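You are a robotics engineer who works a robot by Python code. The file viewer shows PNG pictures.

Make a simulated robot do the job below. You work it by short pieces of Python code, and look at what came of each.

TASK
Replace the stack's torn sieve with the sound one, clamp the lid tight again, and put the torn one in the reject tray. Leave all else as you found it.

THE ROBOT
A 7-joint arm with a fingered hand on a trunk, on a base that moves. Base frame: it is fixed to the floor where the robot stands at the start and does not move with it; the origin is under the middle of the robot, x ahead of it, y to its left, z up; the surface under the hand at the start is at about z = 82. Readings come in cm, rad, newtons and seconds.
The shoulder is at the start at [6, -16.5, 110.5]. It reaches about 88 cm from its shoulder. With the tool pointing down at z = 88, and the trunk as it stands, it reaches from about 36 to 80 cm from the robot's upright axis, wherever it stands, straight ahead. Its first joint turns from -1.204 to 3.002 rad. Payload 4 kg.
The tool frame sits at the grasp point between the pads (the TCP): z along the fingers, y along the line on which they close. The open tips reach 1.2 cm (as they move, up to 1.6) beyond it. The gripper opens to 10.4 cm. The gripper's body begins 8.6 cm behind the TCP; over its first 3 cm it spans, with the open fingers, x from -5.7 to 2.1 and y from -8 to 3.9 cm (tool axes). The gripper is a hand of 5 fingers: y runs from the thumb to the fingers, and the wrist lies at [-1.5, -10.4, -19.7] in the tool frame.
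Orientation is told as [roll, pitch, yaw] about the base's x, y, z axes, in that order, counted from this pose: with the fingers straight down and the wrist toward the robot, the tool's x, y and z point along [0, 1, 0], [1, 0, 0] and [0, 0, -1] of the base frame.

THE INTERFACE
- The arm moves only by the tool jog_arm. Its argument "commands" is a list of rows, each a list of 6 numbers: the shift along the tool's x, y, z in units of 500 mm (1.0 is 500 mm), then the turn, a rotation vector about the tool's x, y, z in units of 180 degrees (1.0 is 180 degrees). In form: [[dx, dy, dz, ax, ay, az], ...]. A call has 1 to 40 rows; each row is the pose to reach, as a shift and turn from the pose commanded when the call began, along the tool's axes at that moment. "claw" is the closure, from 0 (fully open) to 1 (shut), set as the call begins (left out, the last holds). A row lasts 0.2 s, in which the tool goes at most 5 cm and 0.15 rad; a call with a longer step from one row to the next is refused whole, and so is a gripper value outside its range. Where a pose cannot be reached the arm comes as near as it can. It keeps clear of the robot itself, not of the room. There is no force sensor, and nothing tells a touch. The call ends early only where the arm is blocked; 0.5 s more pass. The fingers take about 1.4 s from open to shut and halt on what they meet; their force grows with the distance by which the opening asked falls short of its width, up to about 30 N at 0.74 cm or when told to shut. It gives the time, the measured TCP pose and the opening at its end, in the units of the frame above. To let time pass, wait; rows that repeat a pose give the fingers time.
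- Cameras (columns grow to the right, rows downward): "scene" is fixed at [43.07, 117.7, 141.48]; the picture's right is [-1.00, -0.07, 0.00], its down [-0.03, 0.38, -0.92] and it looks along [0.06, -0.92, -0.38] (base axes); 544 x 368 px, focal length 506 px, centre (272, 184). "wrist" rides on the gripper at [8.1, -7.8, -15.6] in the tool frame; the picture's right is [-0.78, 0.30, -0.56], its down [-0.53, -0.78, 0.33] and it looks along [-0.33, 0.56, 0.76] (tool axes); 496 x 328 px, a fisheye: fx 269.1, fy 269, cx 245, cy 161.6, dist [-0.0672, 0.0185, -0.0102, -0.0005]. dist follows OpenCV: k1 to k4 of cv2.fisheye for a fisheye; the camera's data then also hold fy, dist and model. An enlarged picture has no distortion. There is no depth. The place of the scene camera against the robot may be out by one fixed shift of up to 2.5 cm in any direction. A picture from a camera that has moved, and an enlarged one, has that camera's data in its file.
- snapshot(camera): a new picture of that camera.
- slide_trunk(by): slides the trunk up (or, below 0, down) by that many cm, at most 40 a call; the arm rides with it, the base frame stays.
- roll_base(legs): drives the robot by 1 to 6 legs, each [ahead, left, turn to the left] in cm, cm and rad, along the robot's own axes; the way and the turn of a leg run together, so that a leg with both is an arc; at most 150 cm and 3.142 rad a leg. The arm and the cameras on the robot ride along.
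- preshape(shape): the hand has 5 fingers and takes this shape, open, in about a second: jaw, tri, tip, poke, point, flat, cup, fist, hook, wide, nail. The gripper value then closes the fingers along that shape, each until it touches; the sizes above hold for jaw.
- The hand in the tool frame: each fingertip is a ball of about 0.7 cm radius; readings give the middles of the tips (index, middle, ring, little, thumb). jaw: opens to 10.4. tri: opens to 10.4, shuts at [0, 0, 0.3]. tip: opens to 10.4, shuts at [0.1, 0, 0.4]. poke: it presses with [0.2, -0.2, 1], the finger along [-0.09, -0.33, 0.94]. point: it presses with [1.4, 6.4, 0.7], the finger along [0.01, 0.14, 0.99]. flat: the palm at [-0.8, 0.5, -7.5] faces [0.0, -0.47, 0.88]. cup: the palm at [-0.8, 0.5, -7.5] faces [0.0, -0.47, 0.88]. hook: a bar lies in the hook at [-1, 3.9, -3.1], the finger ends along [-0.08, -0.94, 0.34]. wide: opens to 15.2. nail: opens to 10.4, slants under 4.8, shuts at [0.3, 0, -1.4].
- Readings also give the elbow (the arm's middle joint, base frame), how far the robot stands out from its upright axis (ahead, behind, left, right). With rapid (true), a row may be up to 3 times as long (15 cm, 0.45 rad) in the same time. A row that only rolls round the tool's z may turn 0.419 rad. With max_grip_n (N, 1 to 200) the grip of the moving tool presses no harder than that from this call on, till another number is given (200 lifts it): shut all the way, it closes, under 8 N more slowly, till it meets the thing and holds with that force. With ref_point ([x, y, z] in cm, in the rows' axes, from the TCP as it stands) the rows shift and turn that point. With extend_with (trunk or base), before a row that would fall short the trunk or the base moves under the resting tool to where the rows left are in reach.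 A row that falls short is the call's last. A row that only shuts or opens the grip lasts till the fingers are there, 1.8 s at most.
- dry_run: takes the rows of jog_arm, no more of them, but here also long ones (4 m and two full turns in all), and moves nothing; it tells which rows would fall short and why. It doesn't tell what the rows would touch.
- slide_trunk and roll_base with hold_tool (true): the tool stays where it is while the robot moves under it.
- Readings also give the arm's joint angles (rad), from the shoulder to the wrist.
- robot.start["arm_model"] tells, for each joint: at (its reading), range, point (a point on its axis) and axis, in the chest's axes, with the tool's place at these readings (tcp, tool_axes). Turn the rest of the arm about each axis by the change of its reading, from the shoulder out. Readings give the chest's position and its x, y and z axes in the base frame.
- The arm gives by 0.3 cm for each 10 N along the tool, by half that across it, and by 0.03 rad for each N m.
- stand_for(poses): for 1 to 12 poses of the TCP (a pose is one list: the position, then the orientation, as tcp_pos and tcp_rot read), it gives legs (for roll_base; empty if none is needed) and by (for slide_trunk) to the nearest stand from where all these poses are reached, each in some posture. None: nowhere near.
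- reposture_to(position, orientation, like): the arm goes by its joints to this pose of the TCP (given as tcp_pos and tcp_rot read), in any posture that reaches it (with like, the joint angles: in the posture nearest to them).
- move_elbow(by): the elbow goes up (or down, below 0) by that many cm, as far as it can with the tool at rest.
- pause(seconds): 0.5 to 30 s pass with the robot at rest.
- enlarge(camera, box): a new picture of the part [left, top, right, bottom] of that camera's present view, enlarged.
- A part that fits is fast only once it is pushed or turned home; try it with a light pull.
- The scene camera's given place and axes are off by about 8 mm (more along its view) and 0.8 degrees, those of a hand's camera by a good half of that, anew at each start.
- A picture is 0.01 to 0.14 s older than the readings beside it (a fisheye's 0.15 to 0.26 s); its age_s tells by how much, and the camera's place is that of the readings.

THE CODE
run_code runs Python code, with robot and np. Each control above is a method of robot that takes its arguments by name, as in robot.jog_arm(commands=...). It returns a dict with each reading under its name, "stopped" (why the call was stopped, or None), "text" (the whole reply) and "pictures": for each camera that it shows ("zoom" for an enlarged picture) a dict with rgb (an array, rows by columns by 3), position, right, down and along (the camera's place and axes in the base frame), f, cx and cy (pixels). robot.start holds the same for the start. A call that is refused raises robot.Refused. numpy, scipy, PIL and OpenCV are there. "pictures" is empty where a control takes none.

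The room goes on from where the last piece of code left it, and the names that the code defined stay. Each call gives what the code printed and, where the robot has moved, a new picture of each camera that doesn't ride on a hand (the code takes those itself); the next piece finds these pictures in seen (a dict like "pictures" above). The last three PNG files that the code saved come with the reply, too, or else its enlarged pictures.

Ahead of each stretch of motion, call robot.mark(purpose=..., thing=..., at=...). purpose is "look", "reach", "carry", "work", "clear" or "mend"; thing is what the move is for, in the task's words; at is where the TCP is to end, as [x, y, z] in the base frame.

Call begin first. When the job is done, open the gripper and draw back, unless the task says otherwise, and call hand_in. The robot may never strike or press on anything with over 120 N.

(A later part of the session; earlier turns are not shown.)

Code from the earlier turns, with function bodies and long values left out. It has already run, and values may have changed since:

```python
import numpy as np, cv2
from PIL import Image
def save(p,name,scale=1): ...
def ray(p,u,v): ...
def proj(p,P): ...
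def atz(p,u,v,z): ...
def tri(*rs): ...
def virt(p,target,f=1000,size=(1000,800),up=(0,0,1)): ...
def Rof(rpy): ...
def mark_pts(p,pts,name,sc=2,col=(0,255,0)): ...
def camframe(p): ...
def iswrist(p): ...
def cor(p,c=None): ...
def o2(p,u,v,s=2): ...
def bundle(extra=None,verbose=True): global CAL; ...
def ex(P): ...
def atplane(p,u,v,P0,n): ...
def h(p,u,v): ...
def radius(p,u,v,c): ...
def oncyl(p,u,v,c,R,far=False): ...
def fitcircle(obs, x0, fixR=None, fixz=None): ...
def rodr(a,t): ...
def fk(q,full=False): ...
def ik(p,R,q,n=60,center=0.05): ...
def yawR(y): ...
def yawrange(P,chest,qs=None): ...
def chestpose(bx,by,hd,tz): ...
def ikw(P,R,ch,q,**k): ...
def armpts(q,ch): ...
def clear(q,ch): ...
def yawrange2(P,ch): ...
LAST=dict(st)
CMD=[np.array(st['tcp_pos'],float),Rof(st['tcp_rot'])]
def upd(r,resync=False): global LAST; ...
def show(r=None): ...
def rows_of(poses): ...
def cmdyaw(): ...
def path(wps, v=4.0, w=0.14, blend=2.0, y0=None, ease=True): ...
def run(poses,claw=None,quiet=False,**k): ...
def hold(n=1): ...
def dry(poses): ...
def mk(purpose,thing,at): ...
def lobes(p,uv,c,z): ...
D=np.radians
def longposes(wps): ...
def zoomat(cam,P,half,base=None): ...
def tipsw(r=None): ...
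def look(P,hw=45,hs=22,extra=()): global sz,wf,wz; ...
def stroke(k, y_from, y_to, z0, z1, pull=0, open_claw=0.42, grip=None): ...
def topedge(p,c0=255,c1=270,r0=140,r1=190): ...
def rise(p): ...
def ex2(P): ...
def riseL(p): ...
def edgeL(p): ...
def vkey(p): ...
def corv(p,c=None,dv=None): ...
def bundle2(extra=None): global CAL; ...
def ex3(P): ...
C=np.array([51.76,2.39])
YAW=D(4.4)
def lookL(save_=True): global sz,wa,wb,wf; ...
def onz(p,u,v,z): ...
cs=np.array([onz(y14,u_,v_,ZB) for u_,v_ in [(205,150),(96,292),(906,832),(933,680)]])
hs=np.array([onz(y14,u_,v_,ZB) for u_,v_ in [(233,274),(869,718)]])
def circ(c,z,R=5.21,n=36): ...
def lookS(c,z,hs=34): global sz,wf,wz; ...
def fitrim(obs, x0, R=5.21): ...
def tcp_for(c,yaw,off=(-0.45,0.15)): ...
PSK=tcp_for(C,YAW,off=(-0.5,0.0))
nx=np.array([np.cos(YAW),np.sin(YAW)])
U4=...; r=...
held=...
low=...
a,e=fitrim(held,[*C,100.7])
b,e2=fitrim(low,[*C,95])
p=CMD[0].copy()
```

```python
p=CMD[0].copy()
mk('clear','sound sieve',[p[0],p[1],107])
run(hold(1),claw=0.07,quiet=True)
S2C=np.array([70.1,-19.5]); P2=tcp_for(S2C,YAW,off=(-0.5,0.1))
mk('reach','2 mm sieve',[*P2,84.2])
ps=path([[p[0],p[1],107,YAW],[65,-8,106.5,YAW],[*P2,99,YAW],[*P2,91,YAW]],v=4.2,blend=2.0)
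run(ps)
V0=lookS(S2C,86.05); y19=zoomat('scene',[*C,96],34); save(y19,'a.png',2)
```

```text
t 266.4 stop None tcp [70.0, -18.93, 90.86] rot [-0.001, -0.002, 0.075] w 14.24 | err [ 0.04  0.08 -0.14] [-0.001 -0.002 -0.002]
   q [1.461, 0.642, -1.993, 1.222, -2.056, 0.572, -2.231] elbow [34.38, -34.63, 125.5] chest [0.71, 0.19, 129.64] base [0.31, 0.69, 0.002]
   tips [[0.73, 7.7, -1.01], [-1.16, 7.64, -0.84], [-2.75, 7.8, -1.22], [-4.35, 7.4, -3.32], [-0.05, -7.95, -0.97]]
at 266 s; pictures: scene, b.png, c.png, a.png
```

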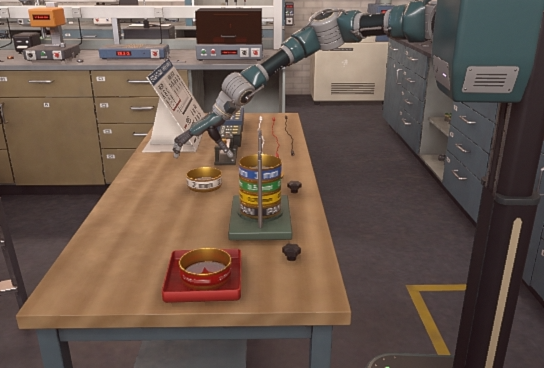

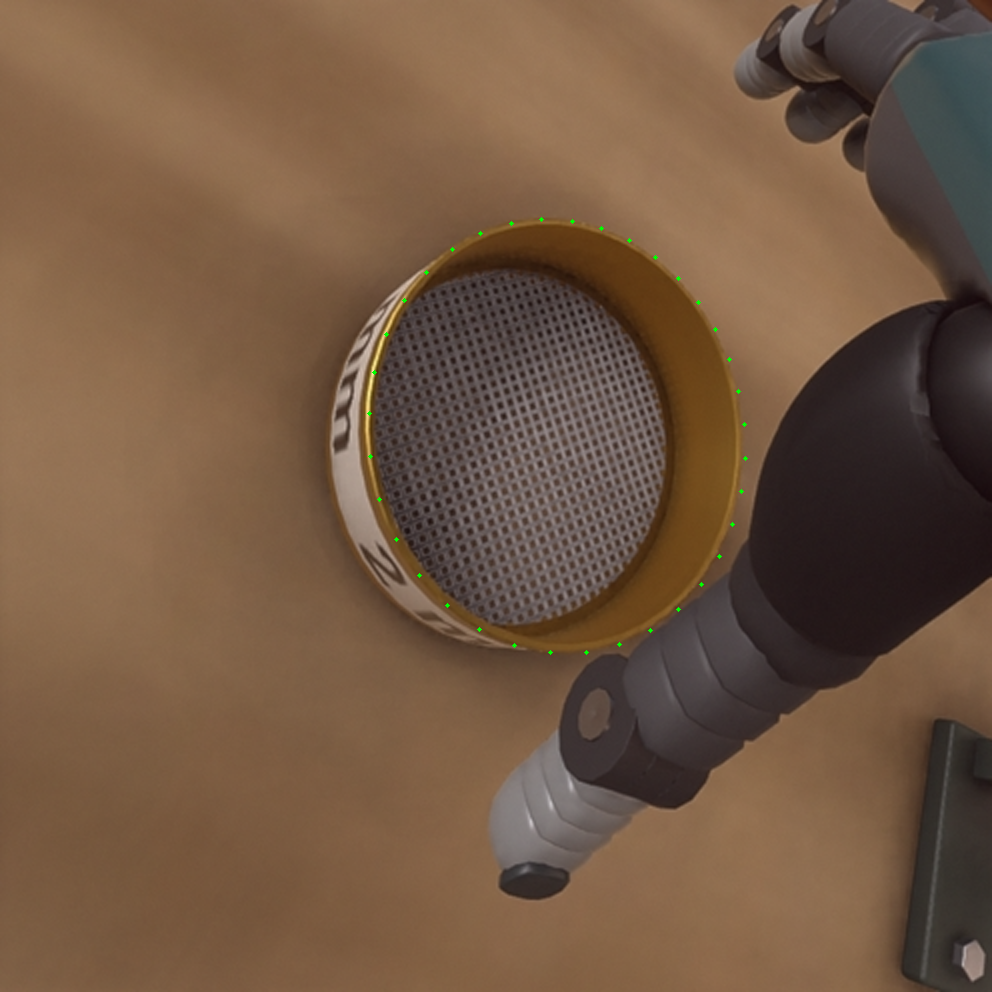

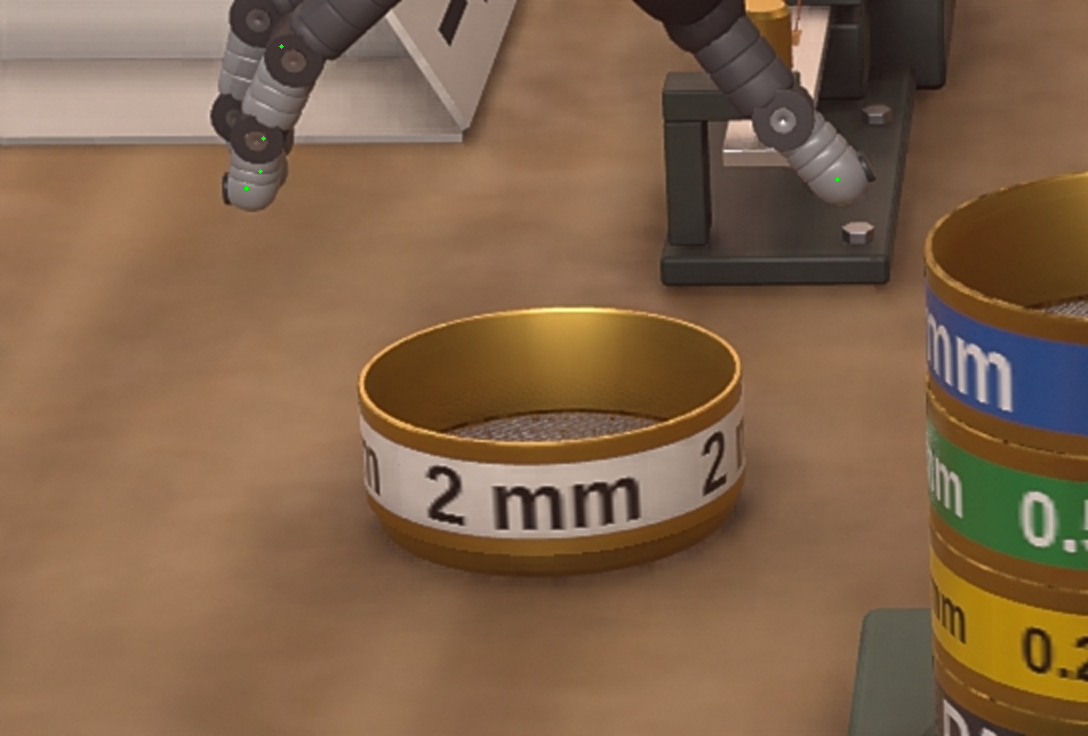

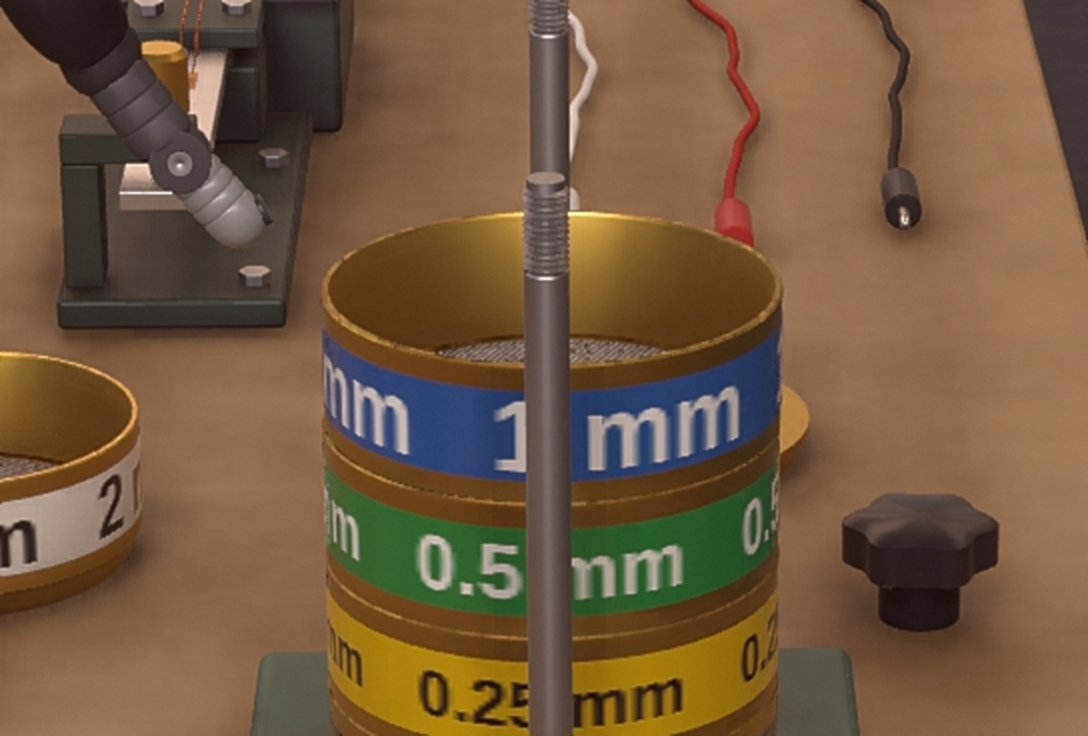

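```python
run(path([[*P2,84.2,YAW]],v=2.5),claw=0.08)
run(hold(1),claw=1.0,max_grip_n=11)
V1=lookS(S2C,86.05); save(V1['wz'],'a.png',2)
mk('carry','2 mm sieve',[*PSK,99.6])
p=CMD[0].copy()
run([(p+[0,0,dz],CMD[1].copy()) for dz in (0.3,1.0,2.2,3.3,4.0)])
V2=lookS(S2C,90.05)
```

```text
t 268.3 stop None tcp [69.96, -19.08, 84.1] rot [-0.001, -0.002, 0.075] w 14.11 | err [-0.   -0.07 -0.1 ] [-0.001 -0.002 -0.002]
   q [1.323, 0.564, -1.993, 1.052, -2.096, 0.459, -2.222] elbow [35.07, -32.46, 121.32] chest [0.71, 0.2, 129.64] base [0.31, 0.69, 0.002]
   tips [[0.66, 7.56, -0.89], [-1.03, 7.74, -0.75], [-2.75, 7.8, -1.22], [-4.38, 7.34, -3.18], [-0.04, -7.87, -0.96]]
t 270.7 stop None tcp [70.08, -19.06, 84.43] rot [0.002, -0.005, 0.076] w 10.38 | err [ 0.12 -0.05  0.23] [ 0.002 -0.005 -0.001]
   q [1.326, 0.567, -1.991, 1.058, -2.101, 0.461, -2.217] elbow [34.93, -32.52, 121.73] chest [0.7, 0.21, 129.64] base [0.32, 0.69, 0.002]
   tips [[0.57, 6.42, 0.05], [-1.18, 5.7, 0.44], [-2.82, 5.34, 0.09], [-4.33, 5.03, -1.5], [0.0, -6.17, 0.13]]
t 272.2 stop None tcp [69.99, -19.12, 88.23] rot [0.003, -0.003, 0.074] w 9.79 | err [ 0.03 -0.11  0.03] [ 0.003 -0.003 -0.003]
   q [1.403, 0.62, -1.984, 1.166, -2.086, 0.532, -2.224] elbow [34.81, -34.3, 124.29] chest [0.74, 0.17, 129.63] base [0.31, 0.69, 0.002]
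   tips [[0.61, 6.38, 0.13], [-1.12, 5.73, 0.34], [-2.67, 5.33, 0.15], [-4.33, 5.03, -1.5], [-0.05, -6.03, 0.12]]
at 272 s; pictures: scene, a.png, b.png, c.png
```

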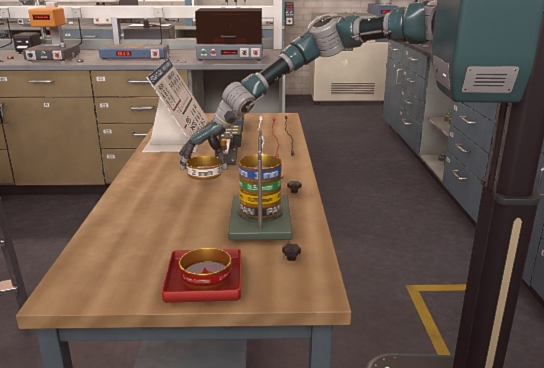

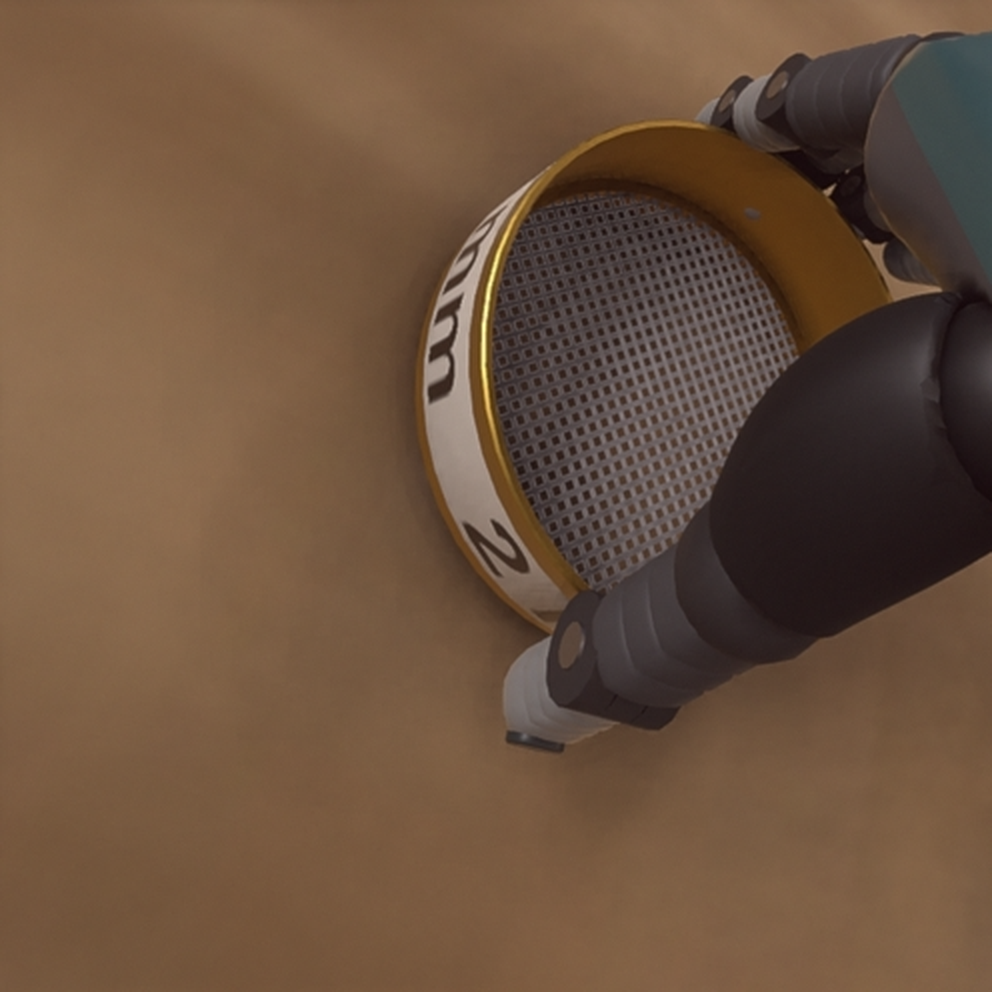

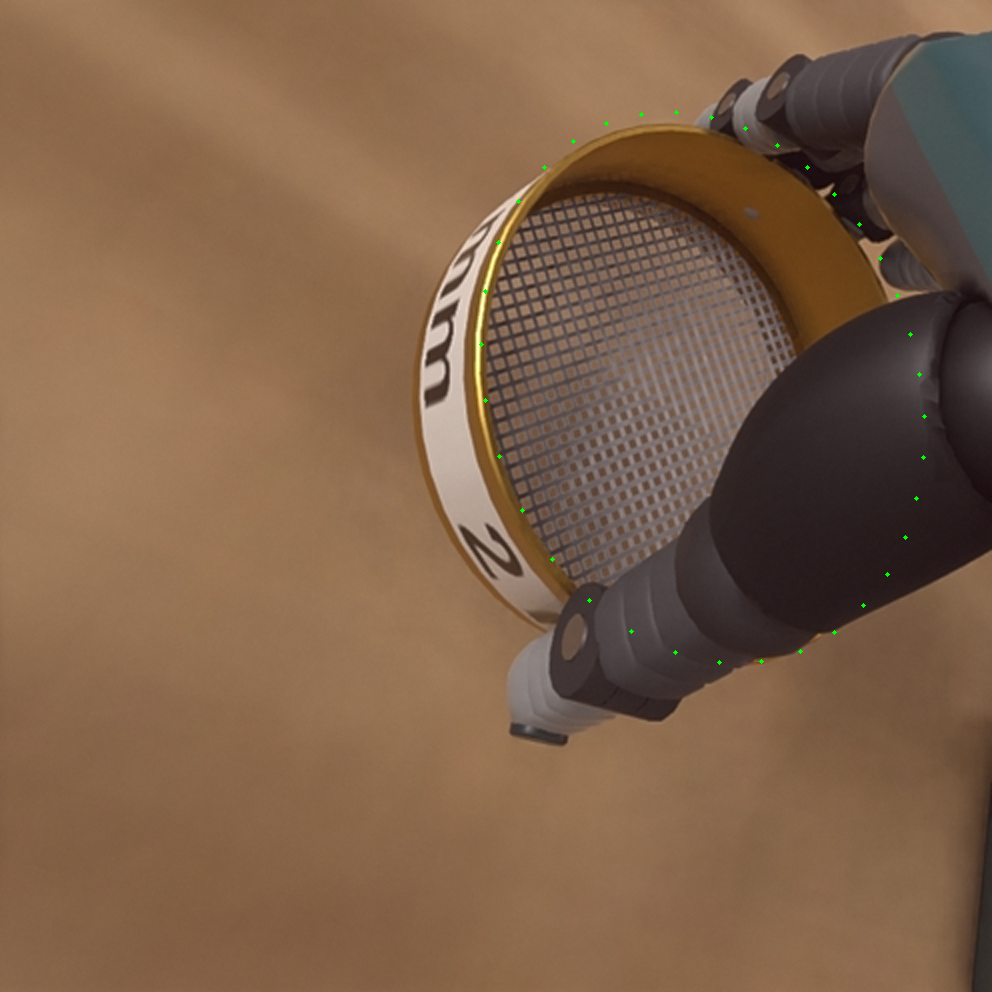

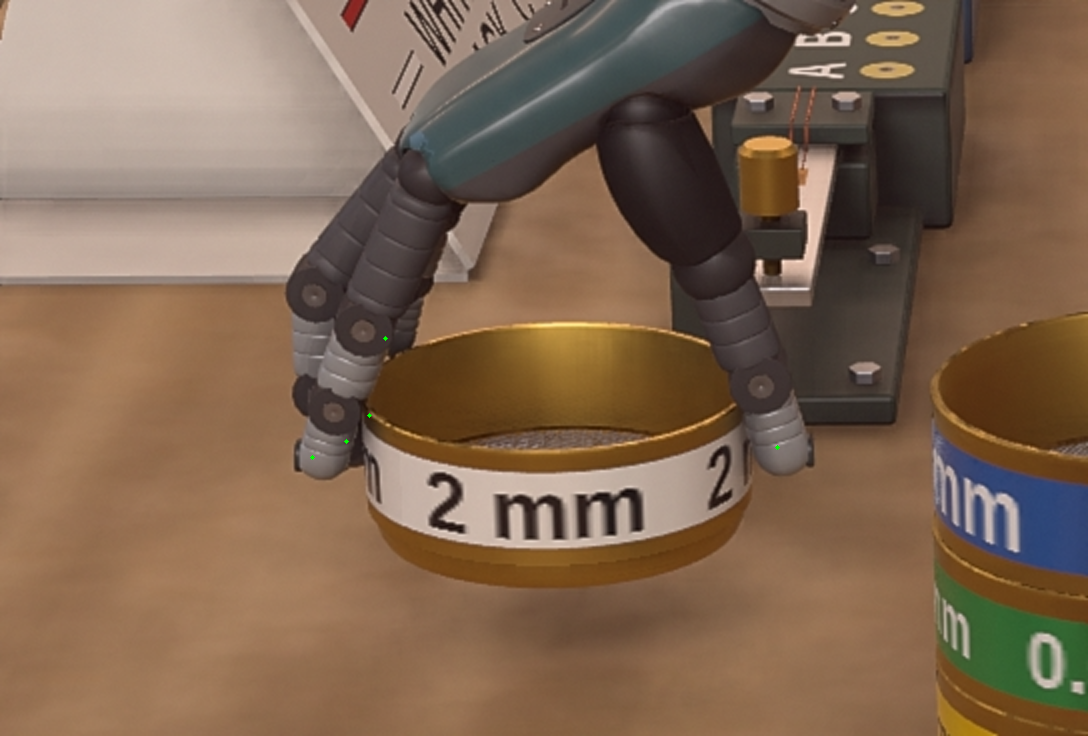

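```python
p=CMD[0].copy()
PSK2=PSK+[-0.05,0.06]
ps=path([[p[0],p[1],99,YAW],[*(PSK2+13*nx),105,YAW],[*PSK2,105,YAW],[*PSK2,102.2,YAW]],v=3.0,blend=1.5)
run(ps); V3=lookS(C,98.17)
```

```text
t 276.8 stop None tcp [51.56, 2.86, 102.34] rot [0.001, -0.003, 0.074] w 10.27 | err [-0.11 -0.09  0.14] [ 0.001 -0.003 -0.003]
   q [1.71, 0.459, -1.953, 2.002, -2.279, 1.23, -1.452] elbow [37.56, -29.24, 132.8] chest [0.6, 0.24, 129.18] base [0.31, 0.69, 0.002]
   tips [[0.57, 6.44, 0.04], [-1.12, 5.76, 0.38], [-2.67, 5.33, 0.15], [-4.33, 5.03, -1.5], [0.01, -6.0, 0.1]]
at 277 s; pictures: scene, b.png, c.png
```

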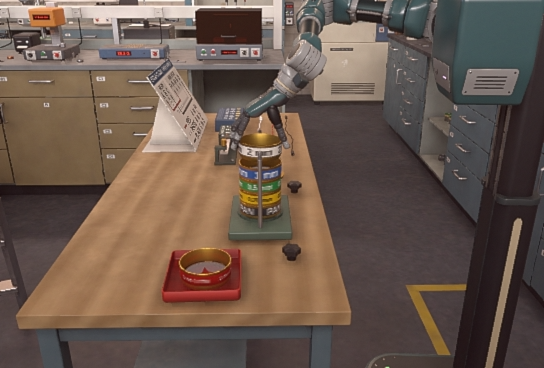

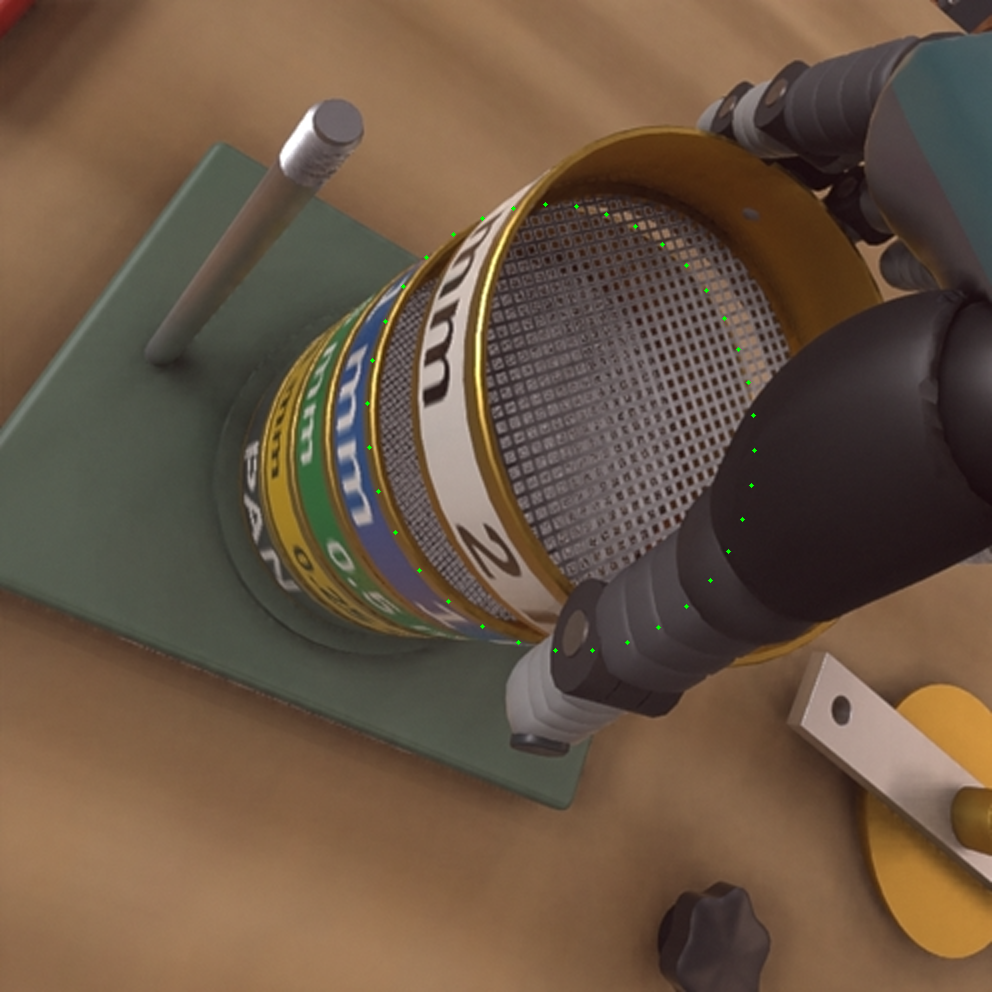

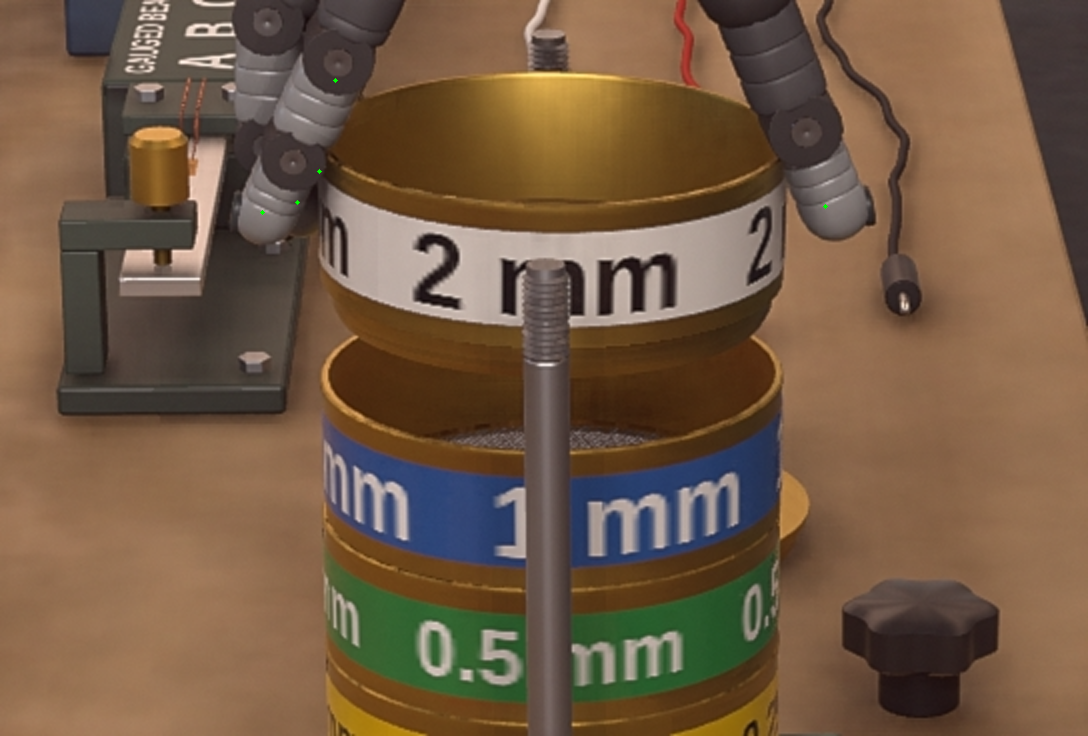

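```python
held=[(V3['wz'],a,b) for a,b in [(660,126),(600,138),(550,170),(510,222),(484,292),(474,360),(481,430),(502,495),(535,555),(560,590),(850,245),(878,297),(760,664),(810,643)]]+[(V3['sz'],a,b) for a,b in [(365,101),(440,80),(550,72),(660,81),(740,105),(360,177),(440,198),(500,204),(600,203),(680,193),(755,172)]]
low=[(V3['wz'],a,b) for a,b in [(455,236),(428,260),(404,288),(381,340),(371,400),(372,450),(382,497),(400,540),(425,580),(455,612),(490,634)]]+[(V3['sz'],a,b) for a,b in [(321,380),(783,380),(345,345),(765,345),(360,420),(440,446),(500,452),(600,452),(680,440),(750,414)]]
a,e=fitrim(held,[*C,103.7]); b,e2=fitrim(low,[*C,98]); dlt=a-b; print(a,e,b,e2,dlt)
off=dlt[:2]-3.0*dlt[3:5]; print(off)
if np.linalg.norm(off)<0.4:
    p=CMD[0].copy(); H=dlt[2]-3.2+0.2
    run([(p+[-off[0],-off[1],-dz*H],CMD[1].copy()) for dz in (0.26,0.52,0.7,0.85,0.94,1.0)])
    V4=lookS(C,101.4)
```

```text
[ 51.624   2.292 103.667  -0.001  -0.022] 0.15 [51.716  2.304 98.09   0.005 -0.009] 0.05 [-0.092 -0.012  5.577 -0.006 -0.013]
[-0.074  0.027]
t 278.3 stop None tcp [51.72, 2.76, 99.86] rot [0.001, 0.003, 0.076] w 10.29 | err [-0.03 -0.16  0.24] [ 0.001  0.003 -0.001]
   q [1.663, 0.449, -1.974, 1.972, -2.33, 1.21, -1.436] elbow [37.99, -29.15, 131.45] chest [0.64, 0.24, 129.19] base [0.31, 0.69, 0.002]
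   tips [[0.52, 6.35, -0.01], [-1.12, 5.76, 0.38], [-2.82, 5.4, 0.1], [-4.33, 5.03, -1.5], [-0.05, -6.23, 0.08]]
at 278 s; pictures: scene, b.png, c.png
```

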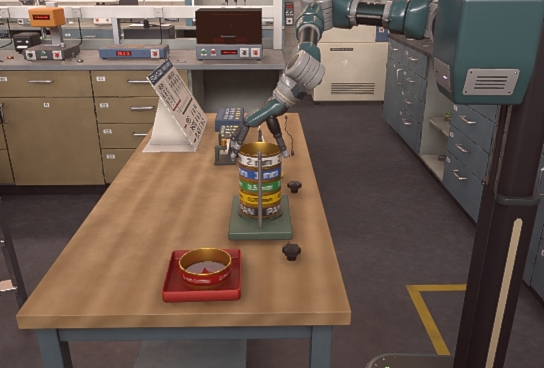

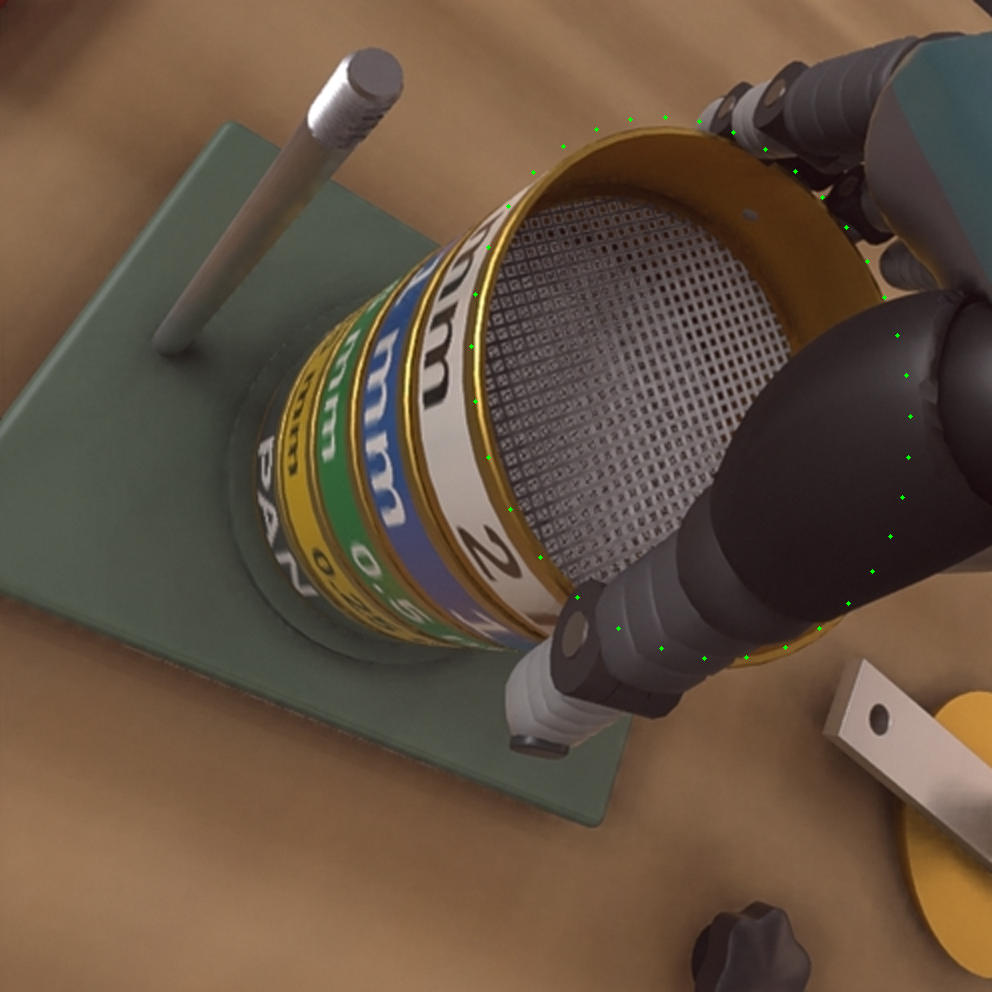

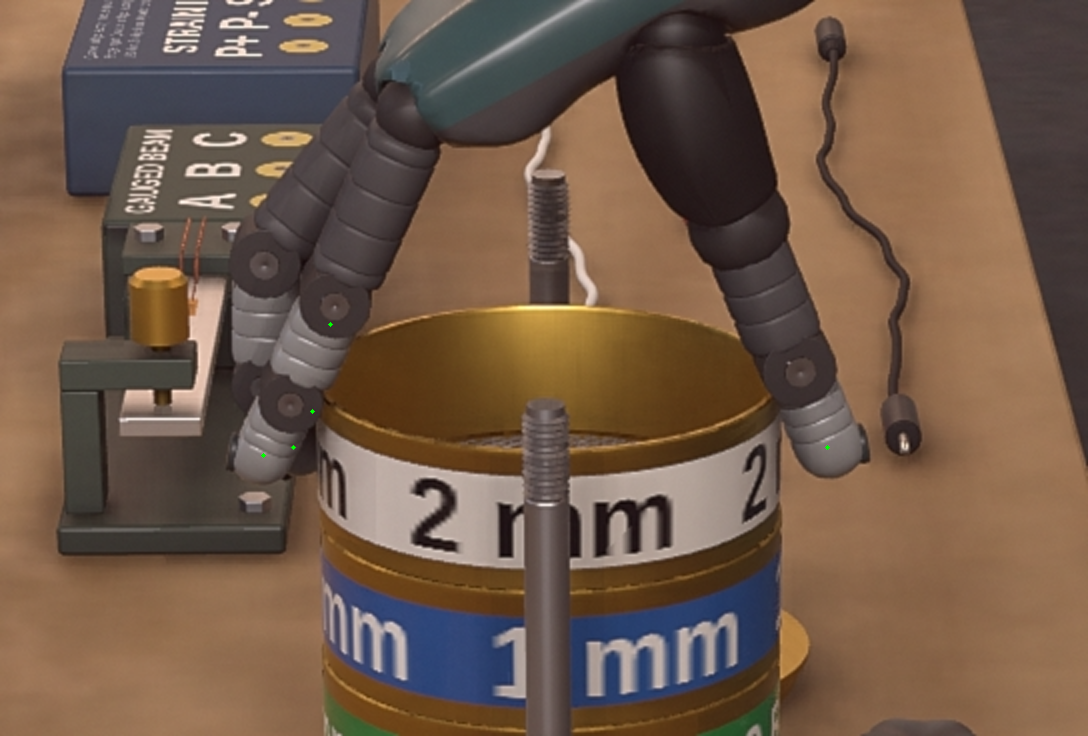

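```python
p=CMD[0].copy()
mk('clear','2 mm sieve',[p[0],p[1],108])
run(hold(1),claw=0.07,quiet=True)
LC=np.array([52.16,-28.31]); LY=D(-6.5); PLg=tcp_for(LC,LY,off=(0.0,-0.15))
mk('reach','lid',[*PLg,85.6])
ps=path([[p[0],p[1],109,YAW],[52.2,-17,108,D(0)],[*PLg,100,LY],[*PLg,92,LY]],v=4.2,blend=2.0)
run(ps,quiet=True)
r=upd(robot.preshape(shape='tri')); show()
wf=robot.snapshot(camera='wrist')['pictures']['wrist']
y20=zoomat('wrist',[*LC,85],95,wf); mark_pts(cor(y20),[*cs,*hs,[*LC,86.6]],'b.png')
y21=zoomat('scene',[*C,101.4],34); save(y21,'c.png',2)
```

```text
t 284.1 stop None tcp [52.4, -28.54, 91.99] rot [0.002, -0.002, -0.111] w 9.84 | err [ 0.09 -0.21 -0.01] [ 0.002 -0.002  0.002]
   q [1.581, 1.18, -2.152, 1.918, -2.55, 0.759, -1.735] elbow [20.92, -46.71, 128.7] chest [0.6, 0.01, 129.33] base [0.31, 0.69, 0.002]
   tips [[0.94, 5.7, 0.33], [-0.91, 6.0, 0.37], [-2.58, -0.72, -5.28], [-3.69, -0.87, -5.63], [0.16, -5.95, 0.1]]
at 284 s; pictures: scene, b.png, c.png
```

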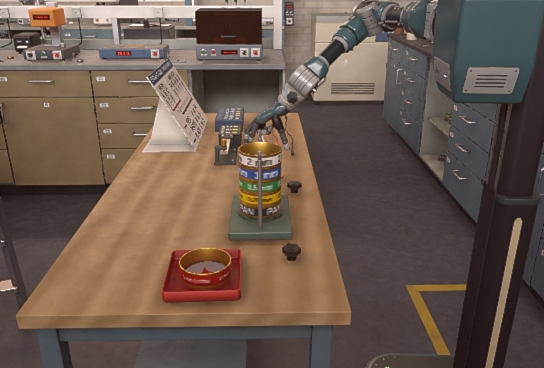

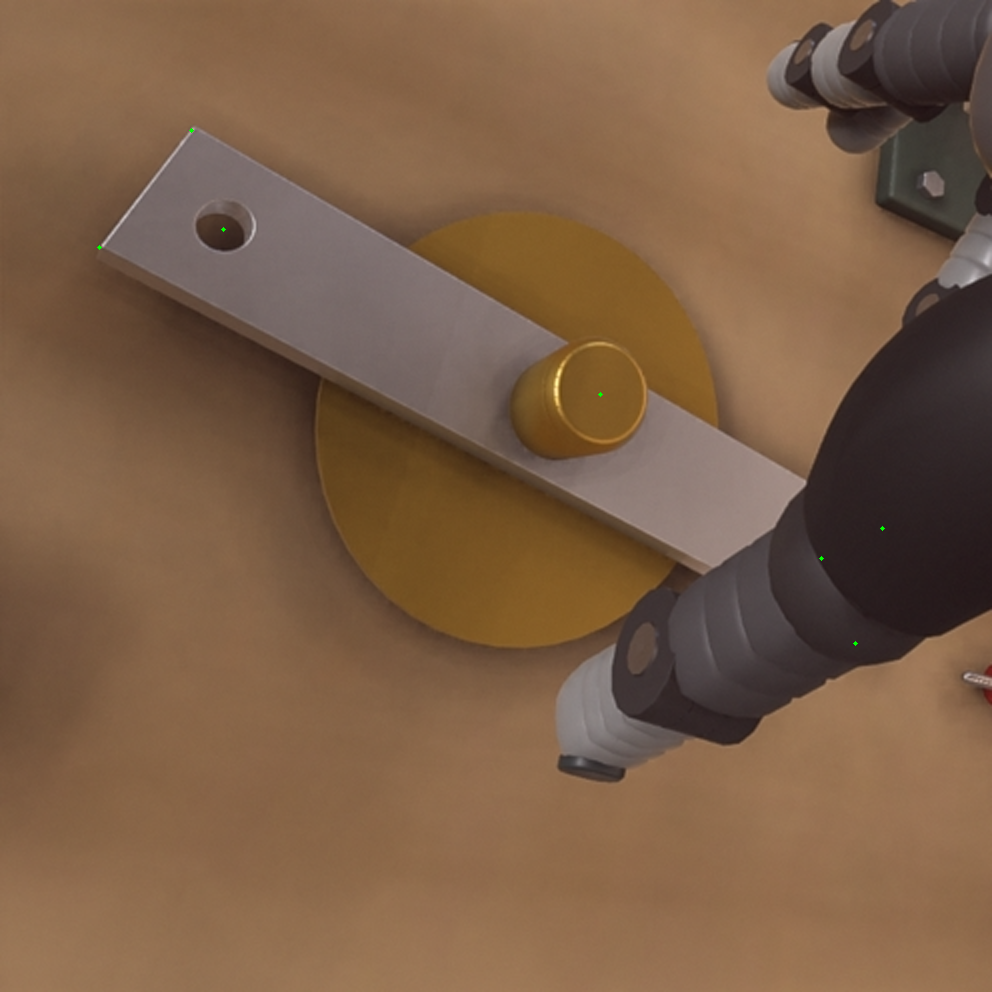

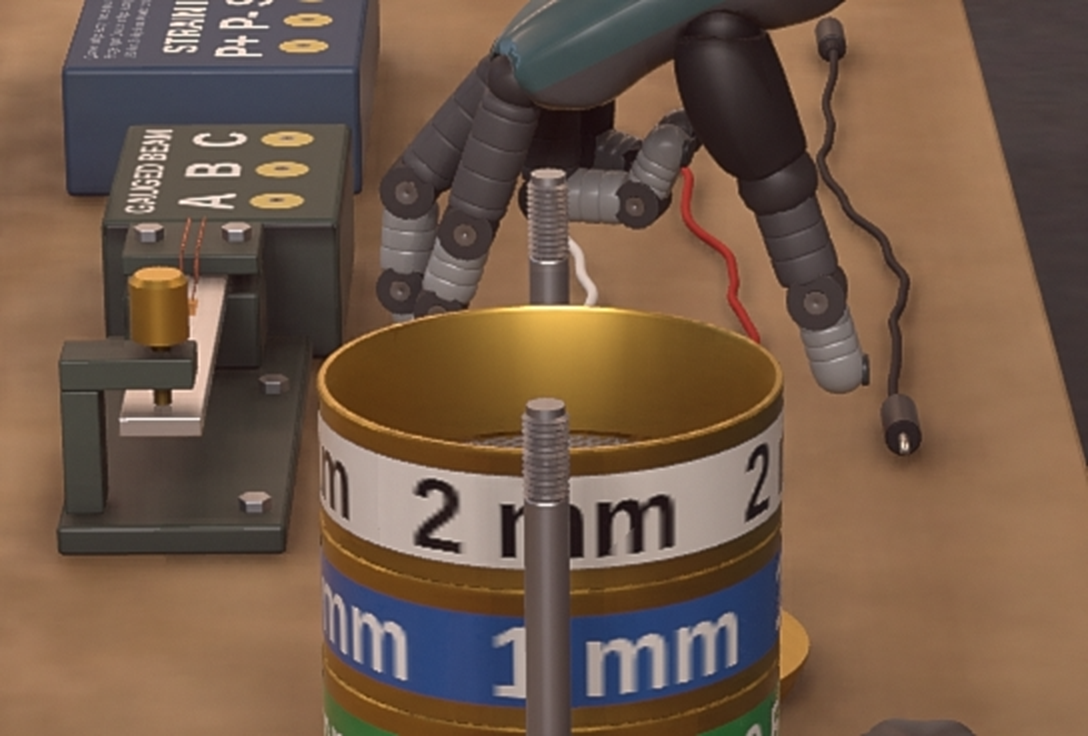

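```python
CMD[0]=CMD[0]+[0.03,-0.14,0.0]
run(path([[PLg[0]+0.03,PLg[1],85.6,LY]],v=2.2),claw=0.55)
run(hold(1),claw=1.0,max_grip_n=10)
Lid3=lookL(False); save(Lid3['wb'],'a.png',2)
mk('carry','lid',[*C,104.1])
p=CMD[0].copy()
run([(p+[0,0,dz],CMD[1].copy()) for dz in (0.15,0.4,0.7,1.0,1.2)])
Lid4=lookL(False); save(Lid4['wb'],'b.png',2)
```

```text
t 285.7 stop None tcp [52.28, -28.25, 85.62] rot [0.004, -0.002, -0.111] w 4.66 | err [-0.06  0.08  0.02] [ 0.004 -0.002  0.002]
   q [1.391, 1.105, -2.1, 1.803, -2.712, 0.698, -1.597] elbow [22.83, -45.49, 125.13] chest [0.53, -0.05, 129.25] base [0.31, 0.69, 0.002]
   tips [[0.79, 3.12, 0.3], [-0.91, 3.03, 0.38], [-2.43, -0.69, -5.58], [-3.62, -0.82, -6.21], [-0.01, -3.12, 0.32]]
t 287.2 stop None tcp [52.3, -28.24, 85.61] rot [0.004, -0.002, -0.111] w 1.74 | err [-0.04  0.09  0.01] [ 0.004 -0.002  0.002]
   q [1.391, 1.105, -2.101, 1.803, -2.714, 0.698, -1.597] elbow [22.83, -45.49, 125.13] chest [0.56, -0.05, 129.25] base [0.32, 0.69, 0.002]
   tips [[0.92, 1.37, 0.53], [-0.91, 1.49, 0.47], [-2.47, -0.7, -5.73], [-3.54, -0.8, -6.3], [0.01, -1.91, 0.3]]
t 288.9 stop None tcp [52.32, -28.41, 86.75] rot [0.004, -0.002, -0.111] w 1.52 | err [-0.02 -0.08 -0.05] [ 0.004 -0.002  0.002]
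   q [1.419, 1.122, -2.1, 1.831, -2.681, 0.714, -1.628] elbow [22.25, -45.82, 125.68] chest [0.67, -0.08, 129.1] base [0.31, 0.69, 0.002]
   tips [[0.92, 1.37, 0.53], [-0.91, 1.49, 0.47], [-2.51, -0.43, -6.51], [-3.6, -0.6, -7.06], [0.02, -1.82, 0.34]]
at 289 s; pictures: scene, a.png, b.png
```

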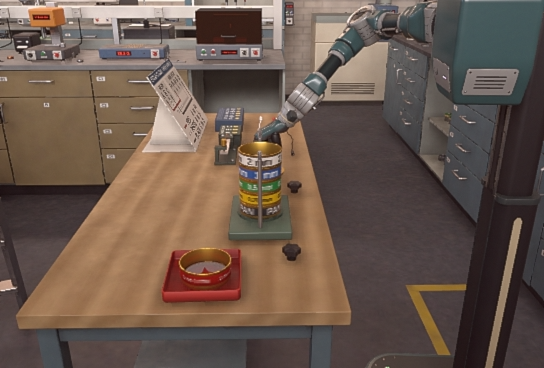

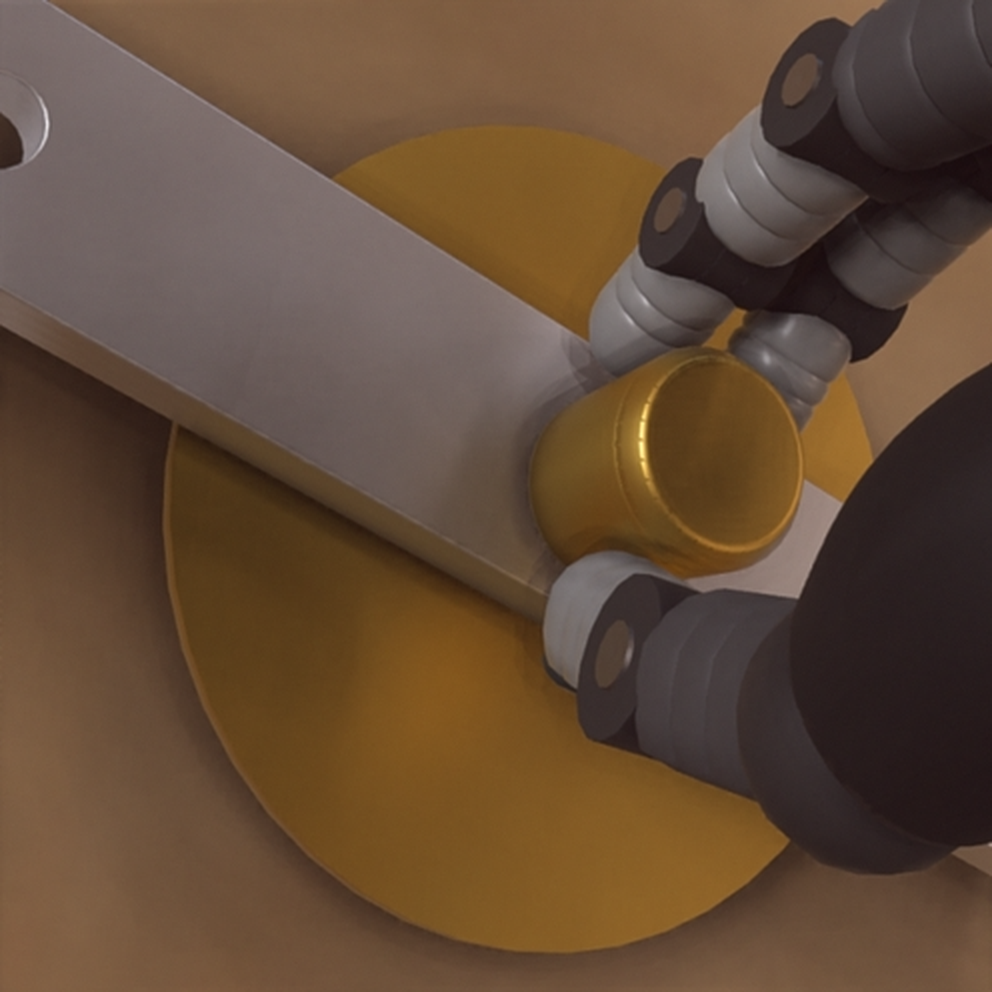

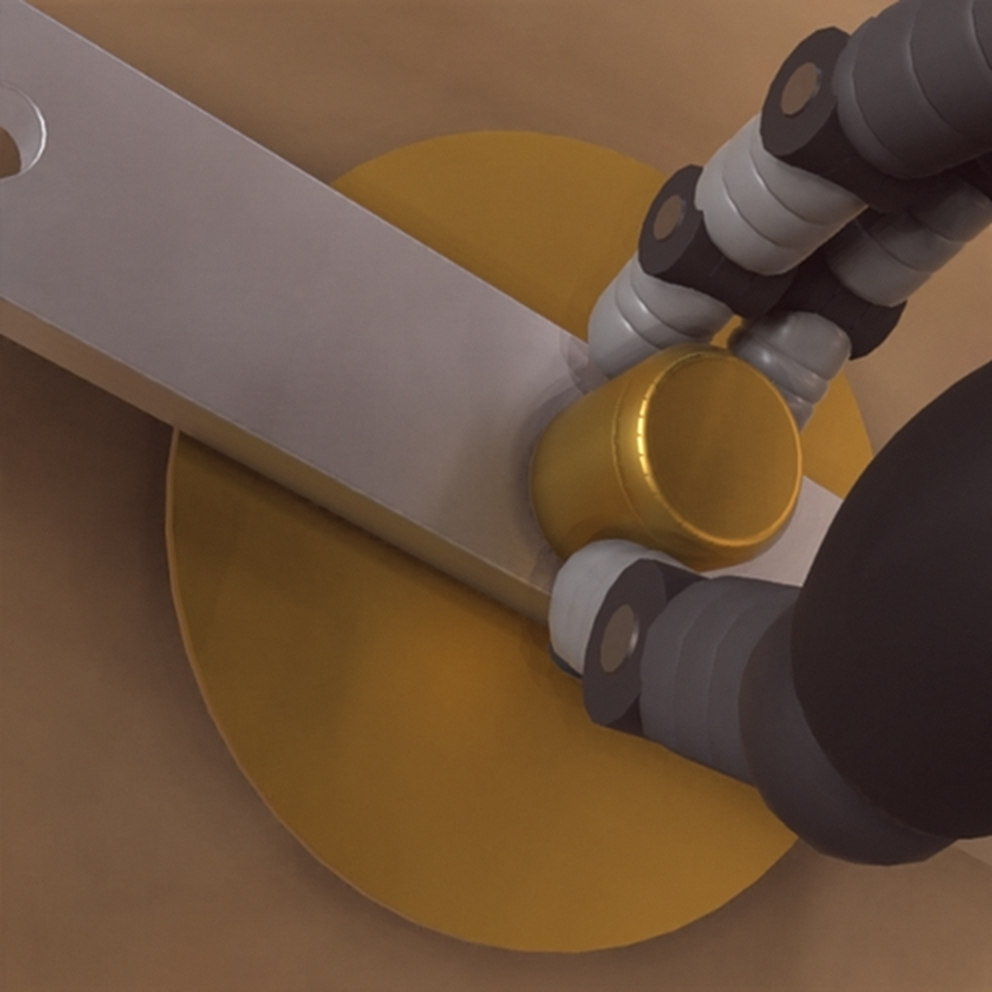

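```python
r=upd(robot.pause(seconds=3)); show()
Lid5=lookL(False); save(Lid5['wb'],'b.png',2)
d_=np.abs(Lid5['wb']['rgb'].astype(float)-Lid4['wb']['rgb'].astype(float)).mean(2)
Image.fromarray(np.clip(d_*5,0,255).astype(np.uint8)).resize((992,992)).save('c.png')
```

```text
t 291.9 stop None tcp [52.32, -28.41, 86.75] rot [0.004, -0.002, -0.111] w 1.52 | err [-0.02 -0.08 -0.05] [ 0.004 -0.002  0.002]
   q [1.419, 1.122, -2.1, 1.831, -2.681, 0.714, -1.628] elbow [22.25, -45.82, 125.68] chest [0.67, -0.08, 129.1] base [0.31, 0.69, 0.002]
   tips [[0.92, 1.37, 0.53], [-0.91, 1.49, 0.47], [-2.51, -0.43, -6.51], [-3.6, -0.6, -7.06], [0.02, -1.82, 0.34]]
at 292 s; pictures: scene, b.png, c.png
```

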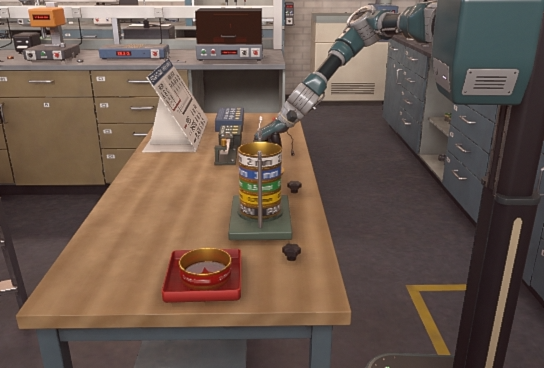

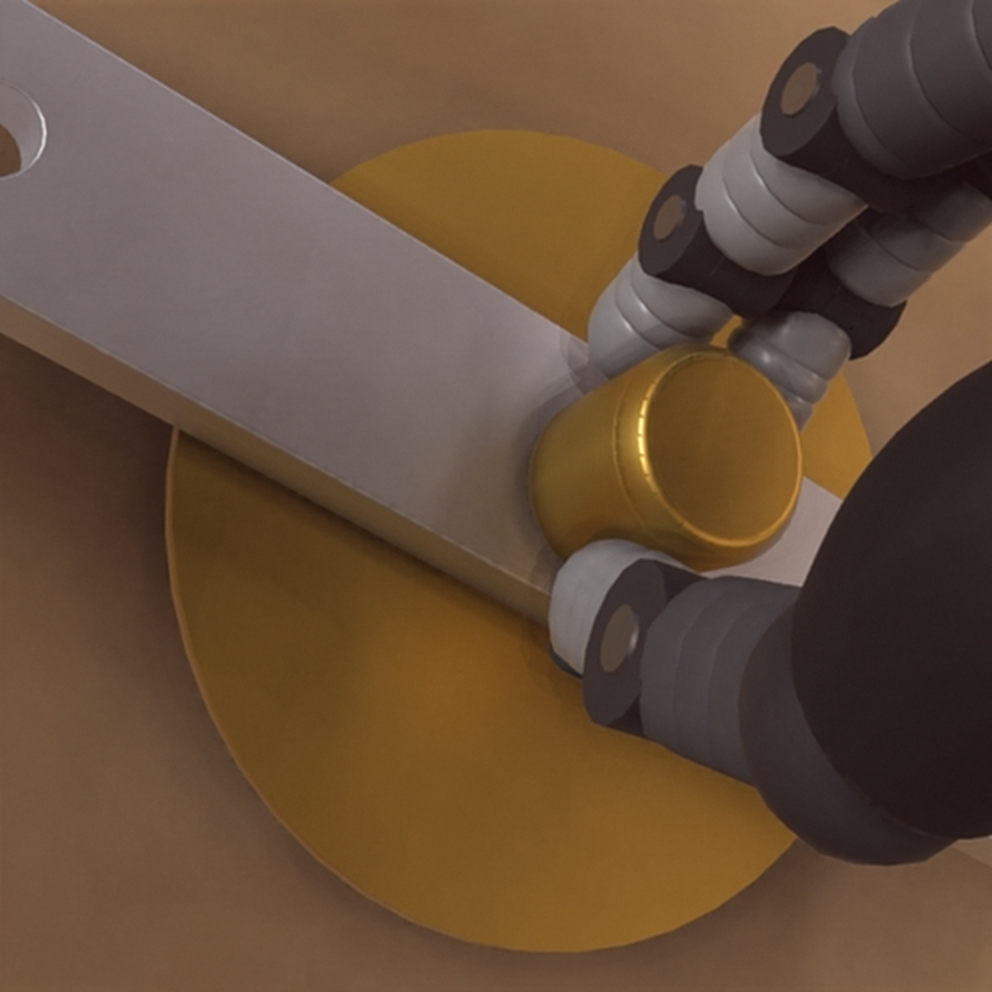

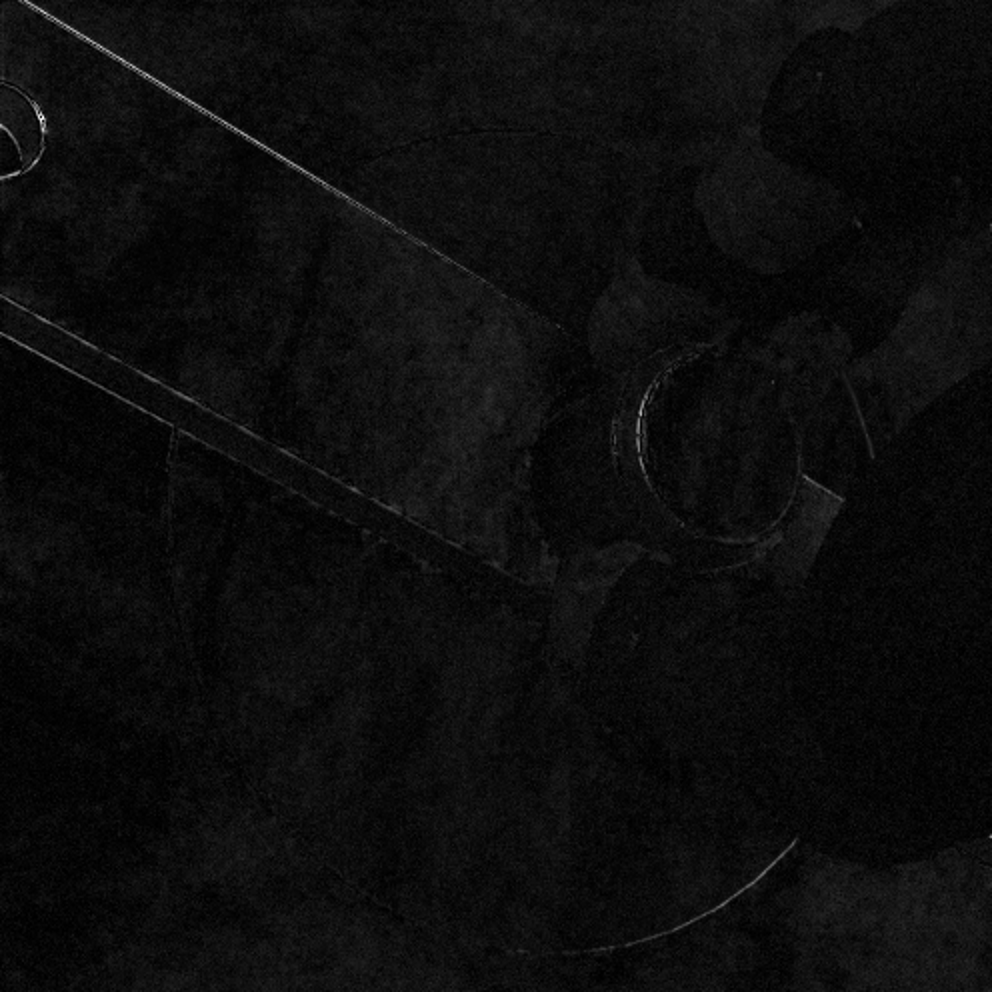

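```python
p=CMD[0].copy(); YL=D(3.9)
PC=tcp_for(C,YL,off=(0.0,-0.15))
ps=path([[p[0],p[1],110,LY],[*PC,109.6,YL],[*PC,106.8,YL]],v=2.6,w=0.08,blend=2.0); print(len(ps))
run(ps)
Lid6=lookL()
```

```text
23
t 297.0 stop None tcp [51.81, 2.3, 106.83] rot [0.001, -0.004, 0.068] w 1.57 | err [-0.1  -0.1   0.03] [ 0.001 -0.004 -0.   ]
   q [1.754, 0.497, -1.866, 2.021, -2.19, 1.285, -1.524] elbow [37.01, -30.73, 134.7] chest [0.58, 0.24, 129.57] base [0.31, 0.69, 0.002]
   tips [[0.91, 1.42, 0.41], [-0.84, 1.42, 0.37], [-2.52, -0.35, -6.49], [-3.6, -0.6, -7.06], [0.02, -1.82, 0.34]]
at 297 s; pictures: scene, a.png, b.png, c.png
```

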